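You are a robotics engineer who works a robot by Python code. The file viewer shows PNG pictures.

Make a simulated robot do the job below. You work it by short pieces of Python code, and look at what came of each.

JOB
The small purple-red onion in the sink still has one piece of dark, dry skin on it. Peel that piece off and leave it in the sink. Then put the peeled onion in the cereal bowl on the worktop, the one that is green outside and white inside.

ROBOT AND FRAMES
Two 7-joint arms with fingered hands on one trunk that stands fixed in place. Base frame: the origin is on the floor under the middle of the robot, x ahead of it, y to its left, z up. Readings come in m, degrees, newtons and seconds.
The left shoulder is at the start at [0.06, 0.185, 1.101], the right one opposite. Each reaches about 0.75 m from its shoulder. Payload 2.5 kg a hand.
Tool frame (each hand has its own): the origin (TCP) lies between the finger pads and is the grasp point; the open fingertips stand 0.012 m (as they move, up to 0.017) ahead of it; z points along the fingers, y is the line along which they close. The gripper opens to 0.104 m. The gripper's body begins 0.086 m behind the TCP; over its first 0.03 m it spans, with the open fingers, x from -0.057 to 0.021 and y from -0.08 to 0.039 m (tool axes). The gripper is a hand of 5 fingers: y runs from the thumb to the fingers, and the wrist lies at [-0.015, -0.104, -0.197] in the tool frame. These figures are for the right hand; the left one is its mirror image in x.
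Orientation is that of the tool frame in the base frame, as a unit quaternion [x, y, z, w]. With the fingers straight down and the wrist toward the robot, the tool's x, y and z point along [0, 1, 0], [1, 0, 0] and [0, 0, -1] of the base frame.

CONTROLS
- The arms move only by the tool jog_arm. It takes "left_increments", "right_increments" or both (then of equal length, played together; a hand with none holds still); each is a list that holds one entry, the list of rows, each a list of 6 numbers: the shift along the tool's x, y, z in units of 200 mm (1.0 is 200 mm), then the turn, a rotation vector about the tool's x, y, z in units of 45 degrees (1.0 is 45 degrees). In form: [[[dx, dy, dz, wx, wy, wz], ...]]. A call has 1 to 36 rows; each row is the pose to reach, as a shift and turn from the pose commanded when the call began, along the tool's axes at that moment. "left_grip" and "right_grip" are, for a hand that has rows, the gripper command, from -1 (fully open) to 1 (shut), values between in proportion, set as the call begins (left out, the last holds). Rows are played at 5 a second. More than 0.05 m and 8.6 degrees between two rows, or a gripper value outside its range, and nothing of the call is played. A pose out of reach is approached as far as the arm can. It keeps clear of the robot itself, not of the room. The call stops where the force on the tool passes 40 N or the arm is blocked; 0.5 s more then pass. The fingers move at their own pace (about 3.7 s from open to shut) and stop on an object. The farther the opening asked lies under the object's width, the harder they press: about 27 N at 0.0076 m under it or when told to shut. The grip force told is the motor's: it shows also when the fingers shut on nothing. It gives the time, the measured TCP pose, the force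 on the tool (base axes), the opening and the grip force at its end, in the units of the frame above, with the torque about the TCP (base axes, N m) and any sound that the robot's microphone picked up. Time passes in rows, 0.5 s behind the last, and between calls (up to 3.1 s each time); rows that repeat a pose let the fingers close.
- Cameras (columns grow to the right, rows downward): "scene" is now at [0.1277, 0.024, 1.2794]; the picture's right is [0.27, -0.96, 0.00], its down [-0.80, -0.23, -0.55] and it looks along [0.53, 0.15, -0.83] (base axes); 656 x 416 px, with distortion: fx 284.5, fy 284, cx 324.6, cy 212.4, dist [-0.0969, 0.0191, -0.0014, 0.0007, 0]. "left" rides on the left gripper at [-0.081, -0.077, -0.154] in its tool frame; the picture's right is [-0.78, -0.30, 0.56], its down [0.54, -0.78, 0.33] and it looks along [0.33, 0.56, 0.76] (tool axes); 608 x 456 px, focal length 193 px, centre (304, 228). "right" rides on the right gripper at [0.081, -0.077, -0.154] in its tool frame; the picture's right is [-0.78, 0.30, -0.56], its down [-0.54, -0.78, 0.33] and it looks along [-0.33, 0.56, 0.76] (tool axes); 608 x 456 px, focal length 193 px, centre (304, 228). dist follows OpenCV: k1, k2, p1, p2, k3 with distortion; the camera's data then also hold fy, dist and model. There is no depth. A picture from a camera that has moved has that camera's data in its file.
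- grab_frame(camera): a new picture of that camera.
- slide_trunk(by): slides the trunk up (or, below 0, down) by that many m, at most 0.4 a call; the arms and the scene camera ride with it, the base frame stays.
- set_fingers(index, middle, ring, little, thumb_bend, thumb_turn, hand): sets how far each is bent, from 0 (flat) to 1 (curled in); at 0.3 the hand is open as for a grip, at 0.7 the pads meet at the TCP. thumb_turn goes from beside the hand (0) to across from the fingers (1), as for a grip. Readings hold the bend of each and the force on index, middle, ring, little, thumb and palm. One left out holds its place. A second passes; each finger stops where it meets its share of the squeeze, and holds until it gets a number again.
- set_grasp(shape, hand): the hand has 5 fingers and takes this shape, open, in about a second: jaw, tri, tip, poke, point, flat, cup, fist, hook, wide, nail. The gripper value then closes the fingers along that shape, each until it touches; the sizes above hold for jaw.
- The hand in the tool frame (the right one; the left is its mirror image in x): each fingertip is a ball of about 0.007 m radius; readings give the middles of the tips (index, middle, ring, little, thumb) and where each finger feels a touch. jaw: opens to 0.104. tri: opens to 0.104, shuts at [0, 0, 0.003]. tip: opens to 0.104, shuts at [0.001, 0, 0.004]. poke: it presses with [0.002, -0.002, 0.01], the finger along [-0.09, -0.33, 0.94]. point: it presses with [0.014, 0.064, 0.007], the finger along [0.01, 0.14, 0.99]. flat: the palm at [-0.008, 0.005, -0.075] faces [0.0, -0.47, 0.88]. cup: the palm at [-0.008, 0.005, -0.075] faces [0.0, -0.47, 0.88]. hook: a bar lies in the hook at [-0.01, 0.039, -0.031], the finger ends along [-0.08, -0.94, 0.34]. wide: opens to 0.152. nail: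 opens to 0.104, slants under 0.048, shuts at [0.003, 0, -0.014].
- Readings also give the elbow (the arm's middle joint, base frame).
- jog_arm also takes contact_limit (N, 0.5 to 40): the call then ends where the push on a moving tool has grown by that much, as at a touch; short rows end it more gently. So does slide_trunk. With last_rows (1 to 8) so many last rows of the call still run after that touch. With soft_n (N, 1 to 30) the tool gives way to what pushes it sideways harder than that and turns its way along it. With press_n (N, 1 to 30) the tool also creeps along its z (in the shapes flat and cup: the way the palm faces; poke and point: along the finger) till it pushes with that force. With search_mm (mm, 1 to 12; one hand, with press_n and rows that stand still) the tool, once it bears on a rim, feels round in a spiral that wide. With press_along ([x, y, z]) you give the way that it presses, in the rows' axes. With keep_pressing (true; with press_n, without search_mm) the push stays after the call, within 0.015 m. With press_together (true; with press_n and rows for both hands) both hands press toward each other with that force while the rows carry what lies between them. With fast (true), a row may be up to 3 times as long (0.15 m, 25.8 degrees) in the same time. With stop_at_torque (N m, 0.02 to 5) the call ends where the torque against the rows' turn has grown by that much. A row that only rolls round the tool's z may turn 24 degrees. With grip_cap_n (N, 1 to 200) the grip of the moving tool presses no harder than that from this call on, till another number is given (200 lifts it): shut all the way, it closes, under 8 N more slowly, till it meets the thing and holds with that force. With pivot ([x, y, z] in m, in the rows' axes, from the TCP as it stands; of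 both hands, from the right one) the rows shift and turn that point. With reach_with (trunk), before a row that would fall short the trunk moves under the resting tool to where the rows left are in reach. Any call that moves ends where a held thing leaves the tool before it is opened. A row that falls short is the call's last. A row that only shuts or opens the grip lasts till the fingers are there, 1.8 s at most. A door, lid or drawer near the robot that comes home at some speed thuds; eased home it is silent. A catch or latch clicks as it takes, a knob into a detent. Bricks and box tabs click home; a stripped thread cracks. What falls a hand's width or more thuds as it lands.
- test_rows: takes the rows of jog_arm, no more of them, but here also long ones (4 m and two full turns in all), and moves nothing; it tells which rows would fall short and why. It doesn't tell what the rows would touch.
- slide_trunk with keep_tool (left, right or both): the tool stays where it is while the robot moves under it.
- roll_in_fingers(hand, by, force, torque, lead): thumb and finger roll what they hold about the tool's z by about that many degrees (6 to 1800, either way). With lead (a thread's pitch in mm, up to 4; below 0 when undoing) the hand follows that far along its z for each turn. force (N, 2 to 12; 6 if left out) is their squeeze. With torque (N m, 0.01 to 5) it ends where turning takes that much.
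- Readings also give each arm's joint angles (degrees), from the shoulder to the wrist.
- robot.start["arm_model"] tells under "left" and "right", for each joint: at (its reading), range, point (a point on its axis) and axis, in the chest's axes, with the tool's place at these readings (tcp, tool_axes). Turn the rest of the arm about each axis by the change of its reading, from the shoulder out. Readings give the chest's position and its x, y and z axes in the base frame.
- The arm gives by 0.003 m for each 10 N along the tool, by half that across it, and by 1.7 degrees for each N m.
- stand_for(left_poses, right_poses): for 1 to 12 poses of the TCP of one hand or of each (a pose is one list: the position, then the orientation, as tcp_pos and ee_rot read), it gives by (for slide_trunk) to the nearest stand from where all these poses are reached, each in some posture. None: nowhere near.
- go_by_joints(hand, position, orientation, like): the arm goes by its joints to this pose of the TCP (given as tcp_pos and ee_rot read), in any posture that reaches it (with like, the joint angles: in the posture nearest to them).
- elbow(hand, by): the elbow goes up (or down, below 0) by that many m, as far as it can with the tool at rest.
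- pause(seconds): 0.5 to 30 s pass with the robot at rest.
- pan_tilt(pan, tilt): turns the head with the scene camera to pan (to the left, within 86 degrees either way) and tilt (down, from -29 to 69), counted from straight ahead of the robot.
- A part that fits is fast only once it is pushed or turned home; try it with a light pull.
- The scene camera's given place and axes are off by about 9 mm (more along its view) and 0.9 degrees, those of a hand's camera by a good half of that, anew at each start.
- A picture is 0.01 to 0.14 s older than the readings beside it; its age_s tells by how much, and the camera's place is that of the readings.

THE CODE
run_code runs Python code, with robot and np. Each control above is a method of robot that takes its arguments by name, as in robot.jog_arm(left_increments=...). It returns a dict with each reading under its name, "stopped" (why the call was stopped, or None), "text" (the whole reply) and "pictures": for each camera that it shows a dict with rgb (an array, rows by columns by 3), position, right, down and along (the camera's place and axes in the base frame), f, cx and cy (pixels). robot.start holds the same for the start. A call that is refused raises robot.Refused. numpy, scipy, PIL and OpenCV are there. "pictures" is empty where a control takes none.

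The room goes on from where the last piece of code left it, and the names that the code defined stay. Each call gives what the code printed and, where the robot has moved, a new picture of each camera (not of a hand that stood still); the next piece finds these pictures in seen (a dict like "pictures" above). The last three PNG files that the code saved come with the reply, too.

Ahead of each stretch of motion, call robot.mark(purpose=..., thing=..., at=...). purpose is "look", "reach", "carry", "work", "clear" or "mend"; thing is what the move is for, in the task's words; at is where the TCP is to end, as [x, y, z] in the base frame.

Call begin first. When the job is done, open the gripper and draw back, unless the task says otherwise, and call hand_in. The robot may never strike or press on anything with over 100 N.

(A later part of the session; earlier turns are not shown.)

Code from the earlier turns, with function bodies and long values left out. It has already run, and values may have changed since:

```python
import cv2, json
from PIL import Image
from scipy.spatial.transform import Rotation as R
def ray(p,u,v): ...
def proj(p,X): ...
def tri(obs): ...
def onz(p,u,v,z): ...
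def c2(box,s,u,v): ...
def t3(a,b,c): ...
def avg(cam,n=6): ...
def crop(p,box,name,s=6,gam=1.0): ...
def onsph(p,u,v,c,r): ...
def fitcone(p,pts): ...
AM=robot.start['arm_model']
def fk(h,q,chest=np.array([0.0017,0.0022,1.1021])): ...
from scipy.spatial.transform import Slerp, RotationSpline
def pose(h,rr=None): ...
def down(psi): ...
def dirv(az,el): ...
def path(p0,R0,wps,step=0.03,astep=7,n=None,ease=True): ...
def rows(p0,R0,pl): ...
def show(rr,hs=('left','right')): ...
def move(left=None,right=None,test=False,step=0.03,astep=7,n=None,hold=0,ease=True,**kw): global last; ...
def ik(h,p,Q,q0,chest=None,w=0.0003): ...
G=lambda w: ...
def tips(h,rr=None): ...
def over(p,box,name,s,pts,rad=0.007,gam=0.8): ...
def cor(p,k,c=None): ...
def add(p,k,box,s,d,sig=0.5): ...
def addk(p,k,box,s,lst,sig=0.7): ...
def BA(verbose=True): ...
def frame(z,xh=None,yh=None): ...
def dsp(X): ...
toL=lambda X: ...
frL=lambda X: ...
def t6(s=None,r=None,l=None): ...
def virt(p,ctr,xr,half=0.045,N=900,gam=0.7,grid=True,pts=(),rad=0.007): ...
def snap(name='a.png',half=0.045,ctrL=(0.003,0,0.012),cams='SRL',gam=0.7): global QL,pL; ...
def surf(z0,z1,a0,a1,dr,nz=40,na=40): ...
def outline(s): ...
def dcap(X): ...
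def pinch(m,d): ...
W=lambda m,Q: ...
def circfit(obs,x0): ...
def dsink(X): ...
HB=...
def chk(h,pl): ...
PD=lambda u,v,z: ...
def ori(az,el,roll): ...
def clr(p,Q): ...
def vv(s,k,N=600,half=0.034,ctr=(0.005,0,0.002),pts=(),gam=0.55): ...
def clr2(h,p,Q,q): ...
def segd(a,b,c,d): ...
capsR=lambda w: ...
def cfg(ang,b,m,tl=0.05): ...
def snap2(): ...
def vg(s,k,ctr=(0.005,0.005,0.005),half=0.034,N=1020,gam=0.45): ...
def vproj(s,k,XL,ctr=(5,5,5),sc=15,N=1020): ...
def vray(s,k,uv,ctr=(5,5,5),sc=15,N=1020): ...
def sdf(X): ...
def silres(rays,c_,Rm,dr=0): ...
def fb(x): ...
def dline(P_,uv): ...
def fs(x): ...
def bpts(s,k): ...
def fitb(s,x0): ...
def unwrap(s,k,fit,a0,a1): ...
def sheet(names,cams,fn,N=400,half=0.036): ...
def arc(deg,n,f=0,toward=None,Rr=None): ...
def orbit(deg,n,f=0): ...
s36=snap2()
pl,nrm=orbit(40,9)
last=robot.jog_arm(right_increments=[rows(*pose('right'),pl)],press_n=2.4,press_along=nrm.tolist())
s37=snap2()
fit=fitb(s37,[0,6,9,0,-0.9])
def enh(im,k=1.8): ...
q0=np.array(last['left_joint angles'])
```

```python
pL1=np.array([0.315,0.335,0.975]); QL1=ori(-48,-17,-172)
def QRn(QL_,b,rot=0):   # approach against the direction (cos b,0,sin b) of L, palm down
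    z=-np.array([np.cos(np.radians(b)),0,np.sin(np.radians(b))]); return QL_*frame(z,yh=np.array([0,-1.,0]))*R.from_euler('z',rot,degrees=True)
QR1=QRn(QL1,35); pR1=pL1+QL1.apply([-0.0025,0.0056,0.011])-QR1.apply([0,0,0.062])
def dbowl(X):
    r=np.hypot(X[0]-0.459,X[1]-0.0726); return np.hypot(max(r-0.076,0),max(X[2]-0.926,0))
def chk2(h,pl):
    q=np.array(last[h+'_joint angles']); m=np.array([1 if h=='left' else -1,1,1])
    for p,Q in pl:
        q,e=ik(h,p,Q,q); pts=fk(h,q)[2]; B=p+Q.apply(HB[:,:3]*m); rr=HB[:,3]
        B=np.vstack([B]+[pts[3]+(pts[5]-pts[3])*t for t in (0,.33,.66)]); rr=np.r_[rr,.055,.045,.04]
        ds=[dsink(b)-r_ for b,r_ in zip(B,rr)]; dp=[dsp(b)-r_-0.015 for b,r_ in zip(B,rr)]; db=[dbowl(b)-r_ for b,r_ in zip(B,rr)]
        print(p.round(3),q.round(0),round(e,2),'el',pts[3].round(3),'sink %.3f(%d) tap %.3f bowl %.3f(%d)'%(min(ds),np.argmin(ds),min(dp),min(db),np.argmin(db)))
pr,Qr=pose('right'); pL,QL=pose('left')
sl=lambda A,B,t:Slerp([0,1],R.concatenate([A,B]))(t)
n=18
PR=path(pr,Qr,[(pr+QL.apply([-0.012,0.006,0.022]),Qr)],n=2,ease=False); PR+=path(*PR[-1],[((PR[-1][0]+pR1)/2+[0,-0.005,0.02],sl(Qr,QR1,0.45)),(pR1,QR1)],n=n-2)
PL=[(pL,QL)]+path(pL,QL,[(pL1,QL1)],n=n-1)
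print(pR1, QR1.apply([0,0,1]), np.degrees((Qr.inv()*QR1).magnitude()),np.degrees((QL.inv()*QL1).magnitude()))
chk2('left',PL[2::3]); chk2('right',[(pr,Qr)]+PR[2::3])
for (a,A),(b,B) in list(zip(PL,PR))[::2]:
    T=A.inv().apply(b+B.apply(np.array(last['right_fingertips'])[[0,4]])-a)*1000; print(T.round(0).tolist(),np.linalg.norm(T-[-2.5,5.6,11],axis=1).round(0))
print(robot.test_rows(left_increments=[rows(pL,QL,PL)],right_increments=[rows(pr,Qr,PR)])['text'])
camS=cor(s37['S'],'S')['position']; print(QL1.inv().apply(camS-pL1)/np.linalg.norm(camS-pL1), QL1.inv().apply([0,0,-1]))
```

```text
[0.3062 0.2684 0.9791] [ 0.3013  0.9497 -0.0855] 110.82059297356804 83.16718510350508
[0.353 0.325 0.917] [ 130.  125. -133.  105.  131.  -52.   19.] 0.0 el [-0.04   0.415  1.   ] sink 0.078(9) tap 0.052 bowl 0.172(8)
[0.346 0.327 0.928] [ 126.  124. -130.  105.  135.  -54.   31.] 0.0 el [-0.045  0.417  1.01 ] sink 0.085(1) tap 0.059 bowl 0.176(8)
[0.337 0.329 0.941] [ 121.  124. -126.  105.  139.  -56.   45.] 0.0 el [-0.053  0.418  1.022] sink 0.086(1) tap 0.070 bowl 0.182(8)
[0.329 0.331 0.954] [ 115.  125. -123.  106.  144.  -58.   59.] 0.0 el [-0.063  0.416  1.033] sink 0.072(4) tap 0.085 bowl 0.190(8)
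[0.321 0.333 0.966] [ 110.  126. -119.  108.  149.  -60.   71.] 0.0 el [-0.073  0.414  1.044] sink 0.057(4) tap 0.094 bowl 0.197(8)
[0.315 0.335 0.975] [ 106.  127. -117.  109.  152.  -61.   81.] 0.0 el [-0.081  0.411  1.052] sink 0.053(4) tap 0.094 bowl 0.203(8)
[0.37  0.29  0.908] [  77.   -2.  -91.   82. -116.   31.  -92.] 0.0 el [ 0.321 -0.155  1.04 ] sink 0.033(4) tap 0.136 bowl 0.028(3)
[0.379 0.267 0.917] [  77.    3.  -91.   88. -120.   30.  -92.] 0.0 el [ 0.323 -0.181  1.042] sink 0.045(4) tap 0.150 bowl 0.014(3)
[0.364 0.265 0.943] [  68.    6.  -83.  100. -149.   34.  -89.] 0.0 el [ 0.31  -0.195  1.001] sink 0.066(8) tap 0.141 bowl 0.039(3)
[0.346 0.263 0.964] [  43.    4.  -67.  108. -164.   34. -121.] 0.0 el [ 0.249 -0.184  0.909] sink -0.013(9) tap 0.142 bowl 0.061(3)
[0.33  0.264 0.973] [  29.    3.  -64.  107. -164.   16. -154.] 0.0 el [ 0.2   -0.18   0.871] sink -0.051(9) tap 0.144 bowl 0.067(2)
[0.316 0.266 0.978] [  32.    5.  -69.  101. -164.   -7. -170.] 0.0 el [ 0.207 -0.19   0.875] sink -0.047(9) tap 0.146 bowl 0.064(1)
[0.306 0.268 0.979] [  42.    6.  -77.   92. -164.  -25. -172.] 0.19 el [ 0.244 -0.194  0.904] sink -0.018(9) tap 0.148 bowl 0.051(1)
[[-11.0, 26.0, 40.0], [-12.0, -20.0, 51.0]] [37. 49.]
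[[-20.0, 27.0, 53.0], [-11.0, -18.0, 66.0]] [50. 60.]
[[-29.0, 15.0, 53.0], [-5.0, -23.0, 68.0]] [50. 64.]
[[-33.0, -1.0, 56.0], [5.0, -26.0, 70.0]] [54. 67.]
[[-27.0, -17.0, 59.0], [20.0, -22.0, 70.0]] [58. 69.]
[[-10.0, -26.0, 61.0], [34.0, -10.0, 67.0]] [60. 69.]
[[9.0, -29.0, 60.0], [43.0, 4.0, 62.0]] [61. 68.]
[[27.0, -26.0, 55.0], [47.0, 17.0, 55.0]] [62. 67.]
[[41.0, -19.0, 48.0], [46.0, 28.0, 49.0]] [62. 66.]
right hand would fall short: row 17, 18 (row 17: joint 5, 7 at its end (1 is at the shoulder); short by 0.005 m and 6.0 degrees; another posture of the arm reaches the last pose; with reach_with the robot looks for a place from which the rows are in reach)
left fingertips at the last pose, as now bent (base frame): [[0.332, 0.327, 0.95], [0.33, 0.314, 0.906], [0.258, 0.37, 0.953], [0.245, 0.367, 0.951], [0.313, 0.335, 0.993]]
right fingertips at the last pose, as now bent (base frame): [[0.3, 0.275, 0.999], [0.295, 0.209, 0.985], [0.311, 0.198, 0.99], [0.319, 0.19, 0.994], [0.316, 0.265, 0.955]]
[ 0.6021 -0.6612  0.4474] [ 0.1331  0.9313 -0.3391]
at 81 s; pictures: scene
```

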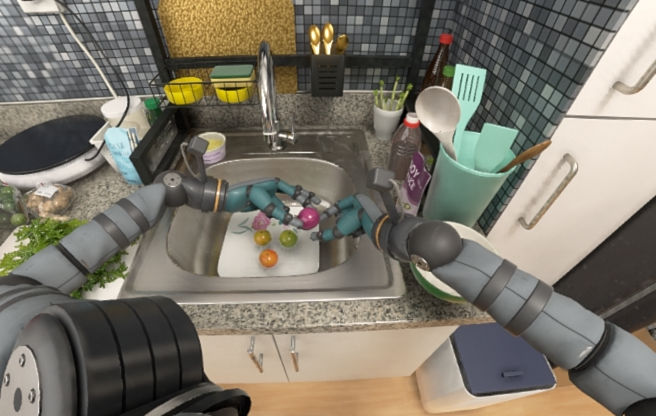

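```python
def QRu(QL_,b,rot=0,tilt=0):   # hand comes from the direction (cos b,0,sin b) of L, y_R along +y_L
    z=-np.array([np.cos(np.radians(b)),0,np.sin(np.radians(b))]); return QL_*frame(z,yh=np.array([0,1.,0]))*R.from_euler('z',rot,degrees=True)*R.from_euler('x',tilt,degrees=True)
qr=np.array(last['right_joint angles']); ql=np.array(last['left_joint angles'])
for p1 in ((0.34,0.31,0.94),(0.36,0.30,0.94),(0.32,0.33,0.95)):
  for az,el,ro in ((-38,-20,-165),(-48,-20,-165),(-38,-25,-180),(-48,-20,-180),(-30,-20,-180)):
    p1=np.array(p1); Q1=ori(az,el,ro); q,e=ik('left',p1,Q1,np.array([115,125,-125,108,150,-55,70.]))
    o=[]
    for b in (60,35):
        Q2=QRu(Q1,b); p2=p1+Q1.apply([0.012,0.0056,0.011]); q2,e2=ik('right',p2,Q2,qr+[0,0,0,0,50,0,30]); o.append((b,q2.round(0).tolist(),round(e2,2),Q2.apply([0,0,1]).round(2).tolist()))
    print(p1,az,el,ro,q.round(0),round(e,2),round(clr2('left',p1,Q1,q),3),o)
```

```text
[0.34 0.31 0.94] -38 -20 -165 [ 107.  128. -125.  119.  145.  -40.   78.] 0.0 0.028 [(60, [85.0, -2.0, -95.0, 90.0, -102.0, 36.0, -18.0], np.float64(0.0), [-0.23, 0.97, -0.12]), (35, [49.0, -6.0, -76.0, 103.0, -158.0, 62.0, 7.0], np.float64(0.0), [0.17, 0.98, 0.04])]
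[0.34 0.31 0.94] -48 -20 -165 [ 111.  122. -127.  110.  148.  -52.   74.] 0.0 0.039 [(60, [73.0, -3.0, -86.0, 97.0, -127.0, 52.0, 0.0], np.float64(0.0), [-0.06, 0.99, -0.12]), (35, [64.0, -10.0, -91.0, 104.0, -164.0, 68.0, 37.0], np.float64(0.0), [0.34, 0.94, 0.04])]
[0.34 0.31 0.94] -38 -25 -180 [  95.  126. -116.  124.  145.  -35.   96.] 0.0 0.024 [(60, [91.0, -8.0, -97.0, 74.0, -64.0, 46.0, -44.0], np.float64(0.0), [-0.36, 0.92, -0.18]), (35, [75.0, -5.0, -86.0, 96.0, -123.0, 54.0, 13.0], np.float64(0.0), [0.06, 0.99, -0.12])]
[0.34 0.31 0.94] -48 -20 -180 [ 106.  122. -124.  113.  150.  -50.   87.] 0.0 0.028 [(60, [101.0, -9.0, -104.0, 84.0, -75.0, 37.0, -17.0], np.float64(0.0), [-0.18, 0.95, -0.26]), (35, [74.0, -10.0, -85.0, 99.0, -137.0, 68.0, 27.0], np.float64(0.0), [0.24, 0.96, -0.17])]
[0.34 0.31 0.94] -30 -20 -180 [  97.  130. -123.  129.  151.  -25.   88.] 0.0 0.014 [(60, [91.0, -12.0, -94.0, 66.0, -63.0, 55.0, -55.0], np.float64(0.0), [-0.47, 0.85, -0.26]), (35, [85.0, -5.0, -92.0, 92.0, -110.0, 46.0, 2.0], np.float64(0.0), [-0.07, 0.98, -0.17])]
[0.36 0.3  0.94] -38 -20 -165 [ 108.  123. -127.  120.  145.  -35.   79.] 0.0 0.035 [(60, [89.0, -1.0, -100.0, 88.0, -93.0, 31.0, -24.0], np.float64(0.0), [-0.23, 0.97, -0.12]), (35, [51.0, -4.0, -75.0, 102.0, -155.0, 60.0, 5.0], np.float64(0.0), [0.17, 0.98, 0.04])]
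[0.36 0.3  0.94] -48 -20 -165 [ 113.  118. -129.  110.  148.  -48.   75.] 0.0 0.046 [(60, [76.0, -1.0, -87.0, 95.0, -122.0, 48.0, -3.0], np.float64(0.0), [-0.06, 0.99, -0.12]), (35, [59.0, -7.0, -85.0, 104.0, -164.0, 67.0, 28.0], np.float64(0.0), [0.34, 0.94, 0.04])]
[0.36 0.3  0.94] -38 -25 -180 [  95.  121. -117.  124.  144.  -31.   99.] 0.0 0.028 [(60, [90.0, -7.0, -95.0, 71.0, -63.0, 49.0, -48.0], np.float64(0.0), [-0.36, 0.92, -0.18]), (35, [78.0, -2.0, -87.0, 94.0, -119.0, 50.0, 10.0], np.float64(0.0), [0.06, 0.99, -0.12])]
[0.36 0.3  0.94] -48 -20 -180 [ 108.  118. -126.  113.  151.  -46.   87.] 0.0 0.034 [(60, [99.0, -7.0, -103.0, 82.0, -72.0, 39.0, -23.0], np.float64(0.0), [-0.18, 0.95, -0.26]), (35, [75.0, -7.0, -85.0, 98.0, -134.0, 65.0, 24.0], np.float64(0.0), [0.24, 0.96, -0.17])]
[0.36 0.3  0.94] -30 -20 -180 [  97.  124. -124.  129.  153.  -19.   89.] 0.0 0.018 [(60, [90.0, -11.0, -93.0, 62.0, -62.0, 58.0, -60.0], np.float64(0.0), [-0.47, 0.85, -0.26]), (35, [88.0, -3.0, -95.0, 90.0, -104.0, 42.0, -3.0], np.float64(0.0), [-0.07, 0.98, -0.17])]
[0.32 0.33 0.95] -38 -20 -165 [ 105.  132. -120.  117.  146.  -47.   78.] 0.0 0.033 [(60, [84.0, -7.0, -93.0, 90.0, -107.0, 39.0, -12.0], np.float64(0.0), [-0.23, 0.97, -0.12]), (35, [51.0, -11.0, -79.0, 102.0, -160.0, 65.0, 11.0], np.float64(0.0), [0.17, 0.98, 0.04])]
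[0.32 0.33 0.95] -48 -20 -165 [ 109.  125. -121.  108.  148.  -59.   74.] 0.0 0.044 [(60, [74.0, -8.0, -85.0, 96.0, -129.0, 54.0, 4.0], np.float64(0.0), [-0.06, 0.99, -0.12]), (35, [65.0, -15.0, -91.0, 102.0, -164.0, 71.0, 39.0], np.float64(0.0), [0.34, 0.94, 0.04])]
[0.32 0.33 0.95] -38 -25 -180 [  95.  131. -113.  122.  146.  -43.   95.] 0.0 0.033 [(60, [93.0, -11.0, -97.0, 74.0, -65.0, 44.0, -39.0], np.float64(0.0), [-0.36, 0.92, -0.18]), (35, [76.0, -10.0, -85.0, 95.0, -125.0, 56.0, 17.0], np.float64(0.0), [0.06, 0.99, -0.12])]
[0.32 0.33 0.95] -48 -20 -180 [ 104.  126. -119.  111.  151.  -57.   87.] 0.0 0.034 [(60, [103.0, -13.0, -103.0, 83.0, -75.0, 37.0, -13.0], np.float64(0.0), [-0.18, 0.95, -0.26]), (35, [76.0, -16.0, -86.0, 97.0, -136.0, 69.0, 31.0], np.float64(0.0), [0.24, 0.96, -0.17])]
[0.32 0.33 0.95] -30 -20 -180 [  96.  135. -119.  127.  151.  -33.   89.] 0.0 0.023 [(60, [93.0, -15.0, -94.0, 66.0, -63.0, 54.0, -51.0], np.float64(0.0), [-0.47, 0.85, -0.26]), (35, [86.0, -9.0, -91.0, 91.0, -112.0, 48.0, 6.0], np.float64(0.0), [-0.07, 0.98, -0.17])]
at 81 s; pictures: none, as the robot has not moved
```

```python
pL1=np.array([0.35,0.308,0.945]); QL1=ori(-44,-20,-172); Cm=np.array([-0.0025,0.0056,0.011])
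n=16
PL=[(pL,QL)]+path(pL,QL,[(pL1,QL1)],n=n-1)
r0=QL.inv().apply(pr-pL); Q0=QL.inv()*Qr; Q1=QRu(R.identity(),60); r1=Cm-Q1.apply([0,0,0.048])
rel=path(r0,Q0,[(r0+[0,0.002,0.012],Q0)],n=2,ease=False); rel+=path(*rel[-1],[(r1,Q1)],n=n-2)
PR=[(a+A.apply(b),A*B) for (a,A),(b,B) in zip(PL,rel)]
chk2('left',PL[3::3]); chk2('right',PR[0::3])
for b,B in rel[::3]:
    T=(b+B.apply(np.array([[0,.028,.004],[0,-.03,.003]])))*1000; print(T.round(0).tolist(),np.linalg.norm(T-Cm*1000,axis=1).round(0))
print(robot.test_rows(left_increments=[rows(pL,QL,PL)],right_increments=[rows(pr,Qr,PR)])['text'])
print(QL1.inv().apply(camS-pL1)/np.linalg.norm(camS-pL1), QL1.inv().apply([0,0,-1]))
```

```text
[0.356 0.321 0.917] [ 129.  124. -134.  106.  132.  -50.   24.] 0.0 el [-0.04   0.417  1.004] sink 0.082(8) tap 0.059 bowl 0.167(8)
[0.354 0.318 0.925] [ 123.  123. -132.  107.  136.  -49.   40.] 0.0 el [-0.045  0.42   1.017] sink 0.081(1) tap 0.062 bowl 0.165(8)
[0.353 0.314 0.932] [ 117.  122. -129.  110.  141.  -47.   56.] 0.0 el [-0.051  0.421  1.031] sink 0.071(3) tap 0.063 bowl 0.162(8)
[0.351 0.311 0.94 ] [ 111.  122. -127.  112.  145.  -46.   71.] 0.0 el [-0.057  0.422  1.044] sink 0.049(4) tap 0.070 bowl 0.160(8)
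[0.35  0.308 0.945] [ 107.  122. -124.  115.  149.  -45.   82.] 0.0 el [-0.062  0.422  1.054] sink 0.036(4) tap 0.077 bowl 0.159(8)
[0.372 0.285 0.906] [  77.   -1.  -91.   83. -115.   30.  -93.] 0.0 el [ 0.322 -0.16   1.039] sink 0.030(4) tap 0.142 bowl 0.022(3)
[0.374 0.277 0.911] [  74.   -2.  -84.   76.  -95.   39. -108.] 0.0 el [ 0.319 -0.157  1.029] sink 0.025(4) tap 0.145 bowl 0.013(3)
[0.373 0.272 0.919] [  71.   -1.  -80.   73.  -85.   44. -103.] 0.0 el [ 0.315 -0.159  1.016] sink 0.013(4) tap 0.145 bowl 0.004(3)
[0.371 0.266 0.929] [ 71.   2. -81.  78. -85.  44. -80.] 0.0 el [ 0.317 -0.174  1.019] sink 0.013(4) tap 0.145 bowl 0.007(3)
[0.369 0.259 0.941] [ 76.   4. -83.  87. -93.  45. -46.] 0.0 el [ 0.323 -0.185  1.038] sink 0.020(6) tap 0.147 bowl 0.030(3)
[0.369 0.255 0.952] [ 81.   3. -84.  91. -98.  52. -22.] 0.0 el [ 0.327 -0.18   1.064] sink 0.030(6) tap 0.148 bowl 0.036(5)
[[-5.0, 31.0, 34.0], [-7.0, -25.0, 45.0]] [35. 46.]
[[-2.0, 33.0, 40.0], [-3.0, -25.0, 51.0]] [40. 50.]
[[3.0, 33.0, 42.0], [3.0, -25.0, 50.0]] [41. 50.]
[[9.0, 33.0, 44.0], [10.0, -25.0, 50.0]] [45. 51.]
[[15.0, 33.0, 47.0], [16.0, -25.0, 50.0]] [49. 52.]
[[20.0, 34.0, 49.0], [20.0, -24.0, 50.0]] [52. 54.]
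every row is in reach
left fingertips at the last pose, as now bent (base frame): [[0.366, 0.302, 0.92], [0.364, 0.291, 0.875], [0.29, 0.34, 0.927], [0.278, 0.335, 0.925], [0.349, 0.308, 0.963]]
right fingertips at the last pose, as now bent (base frame): [[0.373, 0.256, 0.932], [0.371, 0.196, 0.963], [0.354, 0.186, 0.963], [0.345, 0.178, 0.961], [0.358, 0.26, 0.977]]
[ 0.5935 -0.7524  0.2857] [ 0.1308  0.9482 -0.2896]
at 81 s; pictures: scene
```

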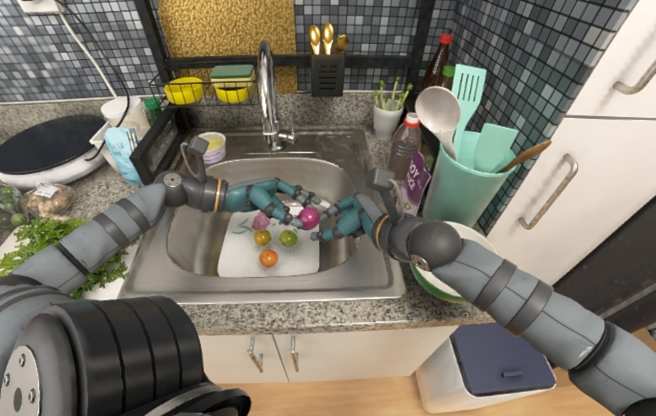

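```python
pL1=np.array([0.332,0.328,0.952])
PL=[(pL,QL)]+path(pL,QL,[(pL+[-0.012,0.010,0.026],sl(QL,QL1,0.3)),(pL1,QL1)],n=n-1)
PR=[(a+A.apply(b),A*B) for (a,A),(b,B) in zip(PL,rel)]
chk2('left',PL[3::3]); chk2('right',PR[0::3])
print(robot.test_rows(left_increments=[rows(pL,QL,PL)],right_increments=[rows(pr,Qr,PR)])['text'])
```

```text
[0.349 0.331 0.929] [ 128.  125. -130.  105.  132.  -53.   25.] 0.0 el [-0.044  0.416  1.006] sink 0.084(9) tap 0.047 bowl 0.179(8)
[0.343 0.334 0.941] [ 122.  124. -126.  106.  136.  -54.   41.] 0.0 el [-0.053  0.417  1.019] sink 0.091(1) tap 0.059 bowl 0.184(8)
[0.337 0.333 0.947] [ 115.  125. -123.  108.  141.  -54.   57.] 0.0 el [-0.063  0.416  1.032] sink 0.079(4) tap 0.080 bowl 0.187(8)
[0.333 0.331 0.951] [ 110.  125. -121.  110.  145.  -53.   72.] 0.0 el [-0.072  0.415  1.045] sink 0.055(4) tap 0.093 bowl 0.187(8)
[0.332 0.328 0.952] [ 105.  126. -120.  113.  149.  -51.   82.] 0.0 el [-0.077  0.414  1.054] sink 0.041(4) tap 0.096 bowl 0.185(8)
[0.372 0.285 0.906] [  77.   -1.  -91.   83. -115.   30.  -93.] 0.0 el [ 0.322 -0.16   1.039] sink 0.030(4) tap 0.142 bowl 0.022(3)
[0.368 0.287 0.922] [  76.   -3.  -84.   76.  -96.   39. -105.] 0.0 el [ 0.32  -0.149  1.037] sink 0.036(4) tap 0.132 bowl 0.028(3)
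[0.361 0.288 0.935] [ 73.  -4. -80.  74. -87.  44. -98.] 0.0 el [ 0.317 -0.148  1.026] sink 0.029(4) tap 0.125 bowl 0.028(3)
[0.355 0.285 0.944] [ 73.  -1. -81.  79. -88.  43. -73.] 0.0 el [ 0.318 -0.16   1.028] sink 0.028(4) tap 0.125 bowl 0.036(3)
[0.351 0.28  0.953] [ 77.   0. -83.  88. -97.  46. -40.] 0.0 el [ 0.323 -0.167  1.043] sink 0.037(5) tap 0.127 bowl 0.059(3)
[0.351 0.275 0.959] [  82.   -1.  -83.   91. -102.   53.  -17.] 0.0 el [ 0.327 -0.161  1.065] sink 0.041(6) tap 0.130 bowl 0.063(5)
every row is in reach
left fingertips at the last pose, as now bent (base frame): [[0.348, 0.322, 0.927], [0.346, 0.311, 0.882], [0.272, 0.36, 0.934], [0.26, 0.355, 0.932], [0.331, 0.328, 0.97]]
right fingertips at the last pose, as now bent (base frame): [[0.355, 0.275, 0.939], [0.353, 0.216, 0.97], [0.336, 0.206, 0.97], [0.327, 0.198, 0.968], [0.34, 0.28, 0.984]]
at 81 s; pictures: scene
```

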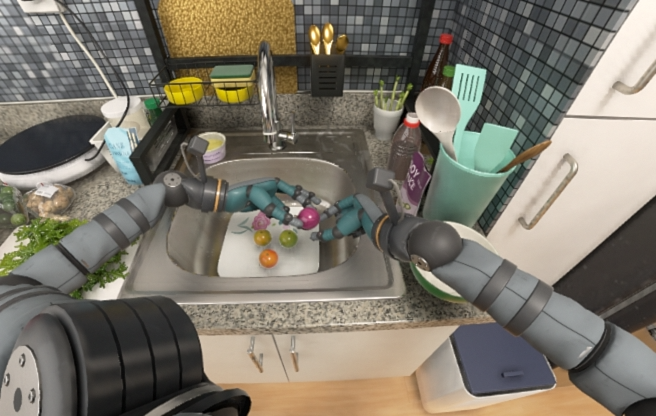

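```python
robot.mark(purpose='reach',thing='piece of dry skin on the onion',at=PR[-1][0].tolist())
last=robot.jog_arm(left_increments=[rows(pL,QL,PL)],right_increments=[rows(pr,Qr,PR)],right_grip=G(0.044)); show(last)
s38=snap2()
Image.fromarray(np.hstack([enh(vv(s38,k,900,0.034,(0.005,0.005,0.005),gam=0.6),1.4) for k in 'SR'])).save('b.png')
```

```text
t 85.1 stopped None {'heard': 'thud'}
left {'tcp_pos': [0.3333, 0.329, 0.9524], 'ee_rot': [0.166, -0.572, 0.733, -0.33], 'contact_force': [0.4, 0.8, -0.2], 'torque': [-0.03, -0.01, -0.05], 'grip_width': 0.0323, 'grasp_force': 4.7, 'shape': 'fingers', 'bend': [0.5, 0.22, 1.0, 1.0, 0.68, 1.0], 'finger forces': [4.7, 0.1, 0.1, 0.1, 4.4, 0.1], 'fingertips': [[-0.0035, 0.0295, 0.0064], [0.0106, 0.0722, 0.0002], [0.0249, -0.0046, -0.0661], [0.0369, -0.0048, -0.0703], [-0.0015, -0.0184, 0.005]], 'touch': [[-0.0034, 0.0248, 0.0091], None, None, None, [-0.0023, -0.0128, 0.0071]], 'joint angles': [105.8, 125.8, -119.9, 112.8, 148.8, -51.6, 82.0], 'elbow': [-0.0768, 0.4141, 1.0501]}
right {'tcp_pos': [0.3505, 0.274, 0.9599], 'ee_rot': [0.75, 0.173, 0.026, -0.638], 'contact_force': [0.0, -0.8, -0.5], 'torque': [-0.03, -0.03, 0.04], 'grip_width': 0.045, 'grasp_force': 0.2, 'shape': 'tip', 'bend': [0.53, 0.93, 0.95, 0.96, 0.52, 1.0], 'finger forces': [0.0, 0.0, 0.1, 0.0, 0.0, 0.0], 'fingertips': [[-0.0001, 0.0295, 0.0046], [-0.0091, -0.0044, -0.0469], [-0.0249, -0.0072, -0.0547], [-0.0355, -0.0083, -0.0623], [0.0001, -0.0301, 0.0028]], 'joint angles': [94.3, -0.2, -95.6, 92.5, -91.5, 40.2, -14.3], 'elbow': [0.3276, -0.1637, 1.1171]}
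right tips in L [[ 21.3  34.5  48.8]
 [ 22.1 -25.1  50.6]]
touch []
at 85 s; pictures: scene, right, left, a.png, b.png
```

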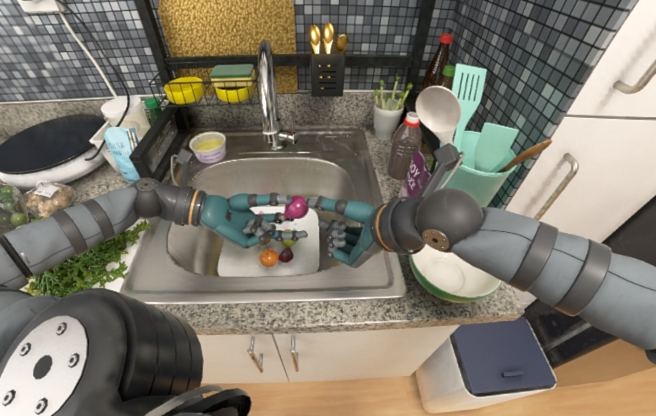

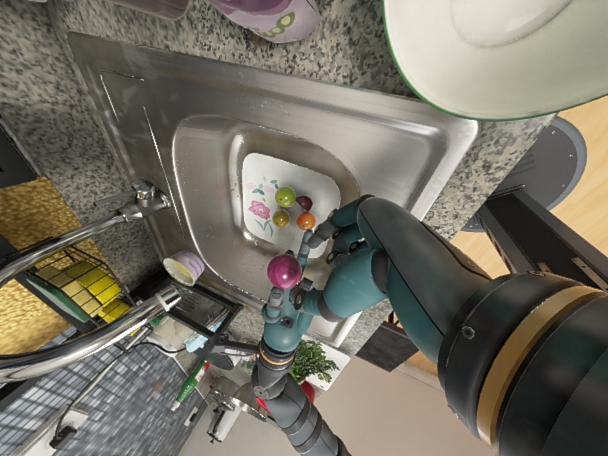

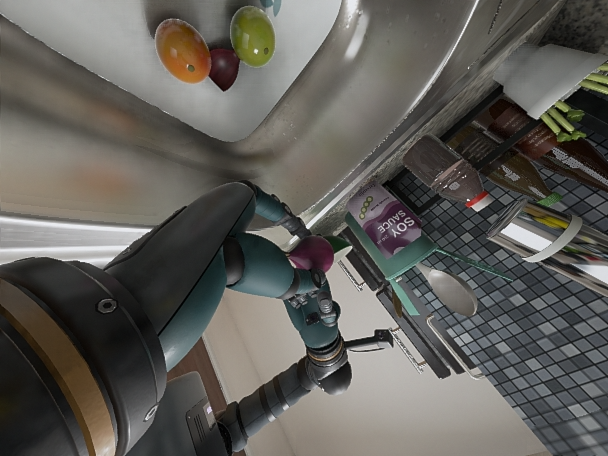

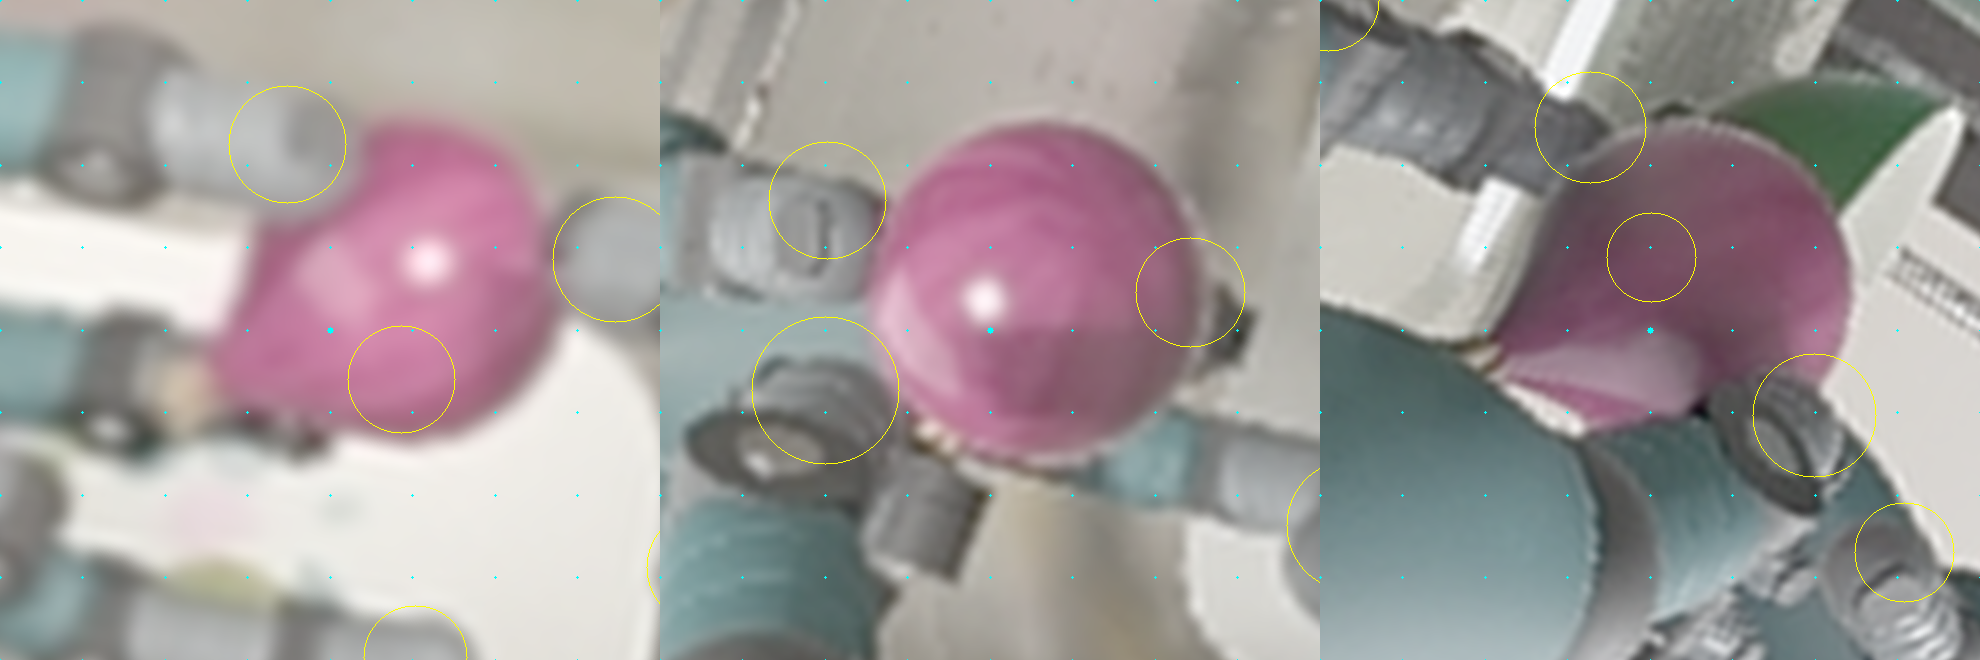

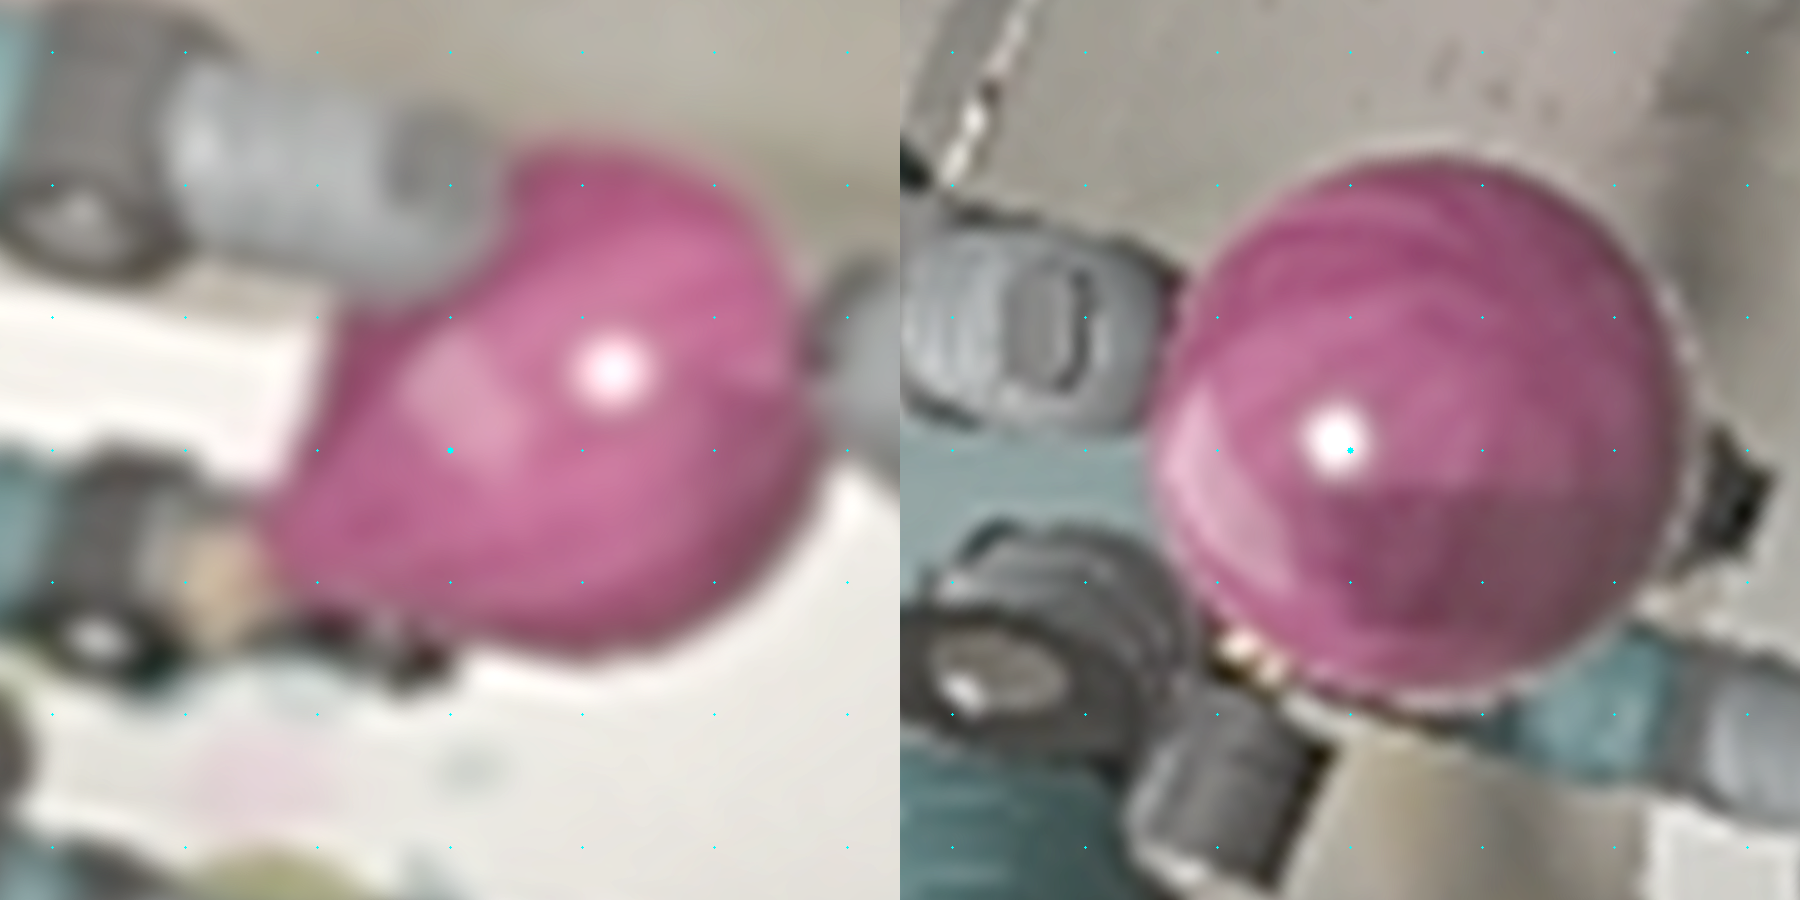

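```python
S=cor(s38['S'],'S'); Rr=cor(s38['R'],'R'); Lc=cor(s38['L'],'L')
print('skin',tri([(S,286,255),(Rr,304,203),(Lc,224,67)]))
print('orange',tri([(S,268.5,258),(Rr,306,221),(Lc,184,52)])); print('green',tri([(Rr,285.5,197),(Lc,253,37)])); print('yellow',onz(Rr,281,218,0.738))
crop(s38['S'],(240,185,350,295),'a.png',8,0.7); crop(s38['R'],(235,145,355,265),'b.png',8,0.7)
pL,QL=pose('left'); pr,Qr=pose('right')
UT=[((0.555,0.21,1.09),0.045),((0.546,0.088,1.11),0.045),((0.57,0.03,1.11),0.03),((0.603,0.133,1.0),0.07),((0.603,0.133,0.94),0.07),((0.574,0.23,0.98),0.04)]
def chk3(h,pl,ev=3):
    q=np.array(last[h+'_joint angles']); m=np.array([1 if h=='left' else -1,1,1]); out=[]
    for i,(p,Q) in enumerate(pl):
        q,e=ik(h,p,Q,q); pts=fk(h,q)[2]; B=p+Q.apply(HB[:,:3]*m); rr=HB[:,3]
        B=np.vstack([B]+[pts[3]+(pts[5]-pts[3])*t for t in (0,.33,.66)]+[p+Q.apply(last[h+'_fingertips'][1])]); rr=np.r_[rr,.055,.045,.04,.009]; out.append((B,rr))
        if i%ev==ev-1 or i==len(pl)-1:
            ds=[dsink(b)-r_ for b,r_ in zip(B,rr)]; dp=[dsp(b)-r_-0.015 for b,r_ in zip(B,rr)]; db=[dbowl(b)-r_ for b,r_ in zip(B,rr)]
            du=min((np.linalg.norm(B-c_,axis=1)-rr-r_).min() for c_,r_ in UT)
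            print(p.round(3),q.round(0),round(e,2),'el',pts[3].round(2),'sink %.3f(%d) tap %.3f(%d) bowl %.3f(%d) ut %.3f'%(min(ds),np.argmin(ds),min(dp),np.argmin(dp),min(db),np.argmin(db),du))
    return out
for psi in (-35,-10,15,40):
    Q=down(psi); print(psi,np.degrees((QL.inv()*Q).magnitude()).round(0))
    chk3('left',path(pL,QL,[(np.array([0.375,0.23,0.985]),sl(QL,Q,0.5)),(np.array([0.45,0.075,0.975]),Q)],n=16),4)
```

```text
skin (array([0.3549, 0.3866, 0.7287]), [array([-0.5,  0.6]), array([-0.5, -0.2]), array([1. , 0.9])])
orange (array([0.3168, 0.4047, 0.7371]), [array([-0.5,  0.9]), array([-0.7, -0.1]), array([1.7, 1.2])])
green (array([0.3872, 0.4138, 0.7359]), [array([-0.2, -0.1]), array([-0.4,  0.2])])
yellow [0.3488 0.4594 0.738 ]
-35 167.0
[0.347 0.293 0.973] [ 113.  114. -118.  108.  142.  -59.   63.] 0.0 el [-0.02  0.44  1.06] sink 0.076(12) tap 0.026(0) bowl 0.151(12) ut 0.168
[0.375 0.23  0.985] [ 118.   95. -115.  110.  129.  -58.   44.] 0.0 el [0.06 0.46 1.09] sink 0.067(12) tap 0.032(1) bowl 0.084(12) ut 0.096
[0.414 0.148 0.983] [ 121.   69. -113.  114.  109.  -53.   36.] 0.0 el [0.16 0.43 1.15] sink 0.091(8) tap 0.093(11) bowl 0.033(8) ut 0.043
[0.45  0.075 0.975] [ 122.   45. -113.  113.   90.  -50.   36.] 0.0 el [0.24 0.36 1.2 ] sink 0.082(8) tap 0.101(9) bowl 0.023(8) ut 0.014
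-10 152.0
[0.347 0.293 0.973] [ 107.  115. -111.  113.  136.  -57.   74.] 0.0 el [-0.03  0.44  1.07] sink 0.079(12) tap 0.027(0) bowl 0.152(8) ut 0.172
[0.375 0.23  0.985] [ 110.   97. -102.  118.  114.  -60.   70.] 0.0 el [0.05 0.46 1.09] sink 0.064(12) tap 0.061(1) bowl 0.093(8) ut 0.108
[0.414 0.148 0.983] [ 114.   68. -100.  122.   89.  -64.   73.] 0.0 el [0.17 0.43 1.15] sink 0.089(12) tap 0.121(11) bowl 0.033(8) ut 0.049
[0.45  0.075 0.975] [ 116.   41. -103.  117.   74.  -70.   71.] 0.0 el [0.26 0.35 1.19] sink 0.082(8) tap 0.091(9) bowl 0.023(8) ut 0.024
15 139.0
[0.347 0.293 0.973] [ 102.  116. -105.  116.  132.  -55.   84.] 0.0 el [-0.04  0.44  1.08] sink 0.081(12) tap 0.028(0) bowl 0.152(8) ut 0.171
[0.375 0.23  0.985] [104.  96. -92. 124. 104. -65.  94.] 0.0 el [0.05 0.46 1.1 ] sink 0.066(12) tap 0.084(1) bowl 0.092(8) ut 0.122
[0.414 0.148 0.983] [110.  62. -92. 125.  82. -80. 101.] 0.0 el [0.19 0.41 1.15] sink 0.085(12) tap 0.120(10) bowl 0.033(8) ut 0.056
[0.45  0.075 0.975] [112.  32. -98. 114.  71. -90.  97.] 0.0 el [0.28 0.31 1.19] sink 0.082(8) tap 0.096(9) bowl 0.023(8) ut 0.015
40 127.0
[0.347 0.293 0.973] [  98.  116. -101.  119.  128.  -54.   94.] 0.0 el [-0.04  0.44  1.08] sink 0.080(4) tap 0.031(0) bowl 0.151(8) ut 0.171
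[0.375 0.23  0.985] [100.  94. -84. 128.  99. -71. 115.] 0.0 el [0.06 0.46 1.1 ] sink 0.070(12) tap 0.086(0) bowl 0.092(8) ut 0.135
[0.414 0.148 0.983] [107.  54. -88. 123.  82. -95. 125.] 0.0 el [0.23 0.39 1.15] sink 0.082(12) tap 0.101(9) bowl 0.033(8) ut 0.068
[0.45  0.075 0.975] [ 109.   22.  -96.  105.   75. -105.  118.] 0.0 el [0.3  0.27 1.18] sink 0.082(8) tap 0.119(9) bowl 0.023(8) ut 0.029
at 85 s; pictures: a.png, b.png
```

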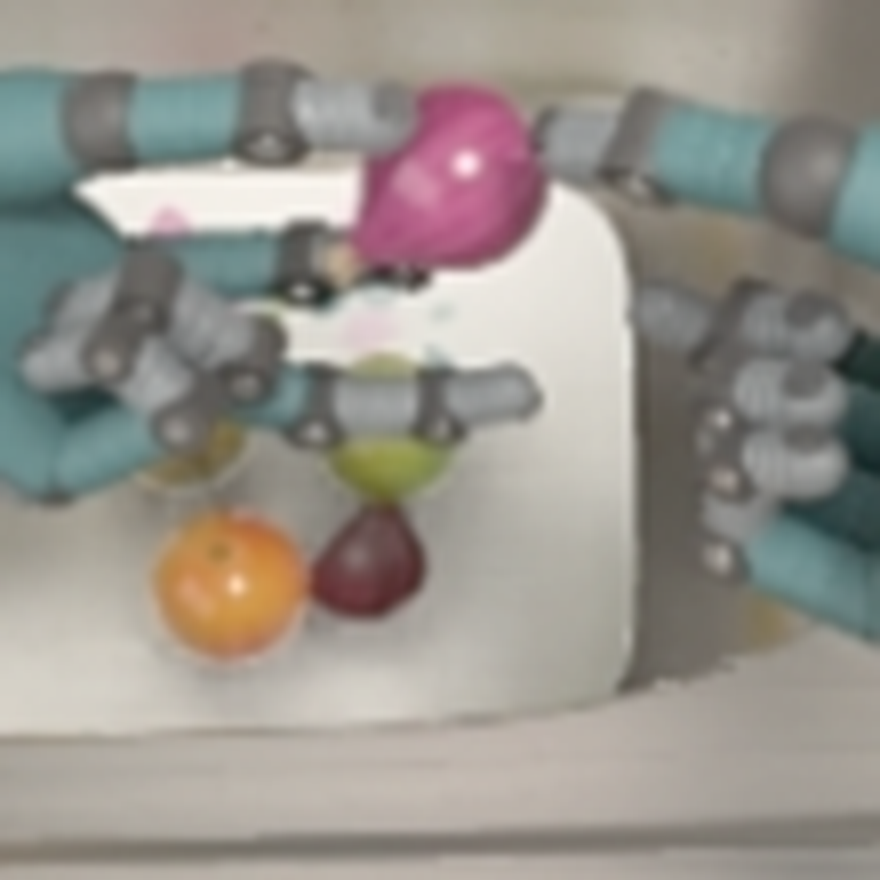

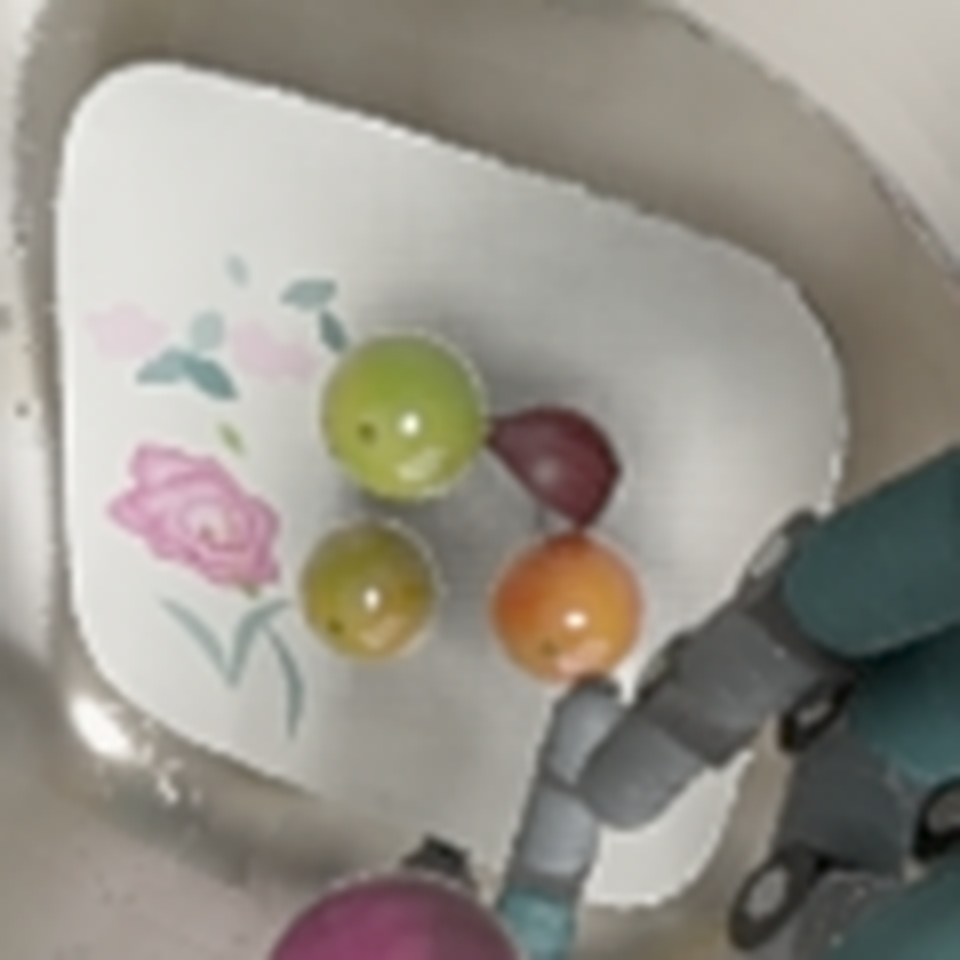

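```python
QB=down(-8); n=26
PL=[(pL,QL)]*2+path(pL,QL,[(np.array([0.345,0.235,0.985]),sl(QL,QB,0.5)),(np.array([0.448,0.074,0.975]),QB)],n=n-2)
QRe=sl(Qr,down(35),0.62)
PR=path(pr,Qr,[(np.array([0.345,0.20,1.0]),sl(Qr,QRe,0.1)),(np.array([0.325,0.02,1.03]),sl(Qr,QRe,0.5)),(np.array([0.32,-0.19,1.01]),QRe)],n=19); PR+=[PR[-1]]*(n-19)
A=chk3('left',PL); B=chk3('right',PR)
print([round(float((np.linalg.norm(a[0][:,None]-b[0][None],axis=2)-a[1][:,None]-b[1][None]).min()),3) for a,b in zip(A,B)])
for P_,(p0,Q0) in ((PL,(pL,QL)),(PR,(pr,Qr))):
    X=[(p0,Q0)]+P_; print(max(np.linalg.norm(a[0]-b[0]) for a,b in zip(X,X[1:])),max(np.degrees((a[1].inv()*b[1]).magnitude()) for a,b in zip(X,X[1:])))
print(robot.test_rows(left_increments=[rows(pL,QL,PL)],right_increments=[rows(pr,Qr,PR)])['text'])
```

```text
[0.333 0.326 0.955] [ 106.  124. -119.  111.  148.  -53.   80.] 0.0 el [-0.07  0.42  1.05] sink 0.047(4) tap 0.093(0) bowl 0.179(12) ut 0.195
[0.334 0.311 0.966] [ 106.  121. -114.  112.  141.  -56.   76.] 0.0 el [-0.06  0.43  1.06] sink 0.064(4) tap 0.063(0) bowl 0.171(8) ut 0.189
[0.337 0.288 0.976] [ 106.  116. -107.  115.  133.  -59.   73.] 0.0 el [-0.04  0.44  1.07] sink 0.081(12) tap 0.028(0) bowl 0.153(8) ut 0.181
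[0.341 0.258 0.983] [ 107.  109. -101.  120.  122.  -61.   71.] 0.0 el [-0.01  0.45  1.08] sink 0.074(12) tap 0.038(0) bowl 0.129(8) ut 0.156
[0.348 0.223 0.985] [109. 100. -97. 126. 110. -63.  72.] 0.0 el [0.03 0.45 1.09] sink 0.069(12) tap 0.091(1) bowl 0.100(8) ut 0.129
[0.369 0.181 0.984] [110.  85. -95. 129.  96. -66.  75.] 0.0 el [0.1  0.45 1.12] sink 0.080(12) tap 0.123(1) bowl 0.057(12) ut 0.092
[0.4   0.137 0.982] [112.  66. -95. 127.  84. -70.  77.] 0.0 el [0.18 0.42 1.15] sink 0.089(8) tap 0.127(10) bowl 0.031(8) ut 0.059
[0.431 0.096 0.978] [112.  49. -98. 121.  76. -73.  75.] 0.0 el [0.24 0.38 1.17] sink 0.085(8) tap 0.095(9) bowl 0.026(8) ut 0.028
[0.448 0.074 0.975] [112.  40. -99. 117.  72. -74.  73.] 0.0 el [0.26 0.34 1.18] sink 0.082(8) tap 0.088(9) bowl 0.023(8) ut 0.025
[0.347 0.224 0.991] [ 98.   9. -92. 101. -86.  45. -21.] 0.0 el [ 0.33 -0.21  1.14] sink 0.071(6) tap 0.176(8) bowl 0.040(5) ut 0.046
[0.339 0.151 1.013] [101.  23. -89. 111. -80.  53. -35.] 0.0 el [ 0.31 -0.27  1.15] sink 0.098(6) tap 0.249(8) bowl 0.044(6) ut 0.069
[0.328 0.063 1.028] [104.  38. -85. 119. -73.  62. -55.] 0.0 el [ 0.28 -0.34  1.16] sink 0.122(6) tap 0.337(8) bowl 0.066(6) ut 0.124
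[ 0.323 -0.026  1.029] [105.  54. -81. 123. -68.  72. -78.] 0.0 el [ 0.23 -0.39  1.15] sink 0.134(6) tap 0.427(8) bowl 0.101(6) ut 0.174
[ 0.321 -0.108  1.024] [ 104.   68.  -79.  125.  -67.   79. -103.] 0.0 el [ 0.17 -0.43  1.14] sink 0.132(8) tap 0.509(8) bowl 0.150(6) ut 0.210
[ 0.32  -0.173  1.014] [ 103.   79.  -78.  124.  -68.   82. -124.] 0.0 el [ 0.13 -0.45  1.12] sink 0.122(8) tap 0.572(0) bowl 0.196(6) ut 0.250
[ 0.32 -0.19  1.01] [ 103.   82.  -78.  123.  -68.   82. -130.] 0.0 el [ 0.12 -0.45  1.12] sink 0.118(8) tap 0.586(0) bowl 0.208(6) ut 0.261
[ 0.32 -0.19  1.01] [ 103.   82.  -78.  123.  -68.   82. -130.] 0.0 el [ 0.12 -0.45  1.12] sink 0.118(8) tap 0.586(0) bowl 0.208(6) ut 0.261
[ 0.32 -0.19  1.01] [ 103.   82.  -78.  123.  -68.   82. -130.] 0.0 el [ 0.12 -0.45  1.12] sink 0.118(8) tap 0.586(0) bowl 0.208(6) ut 0.261
[0.022, 0.04, 0.058, 0.076, 0.095, 0.115, 0.137, 0.158, 0.18, 0.2, 0.22, 0.238, 0.255, 0.271, 0.285, 0.297, 0.306, 0.312, 0.303, 0.275, 0.248, 0.223, 0.202, 0.183, 0.168, 0.156]
0.018171651875033733 7.544288311742884
0.03052451161228486 5.2135646324894465
every row is in reach
left fingertips at the last pose, as now bent (base frame): [[0.477, 0.067, 0.967], [0.522, 0.075, 0.973], [0.447, 0.1, 1.04], [0.448, 0.112, 1.045], [0.431, 0.075, 0.969]]
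right fingertips at the last pose, as now bent (base frame): [[0.346, -0.184, 0.995], [0.335, -0.217, 1.046], [0.335, -0.235, 1.047], [0.337, -0.248, 1.049], [0.292, -0.193, 1.017]]
at 85 s; pictures: scene
```

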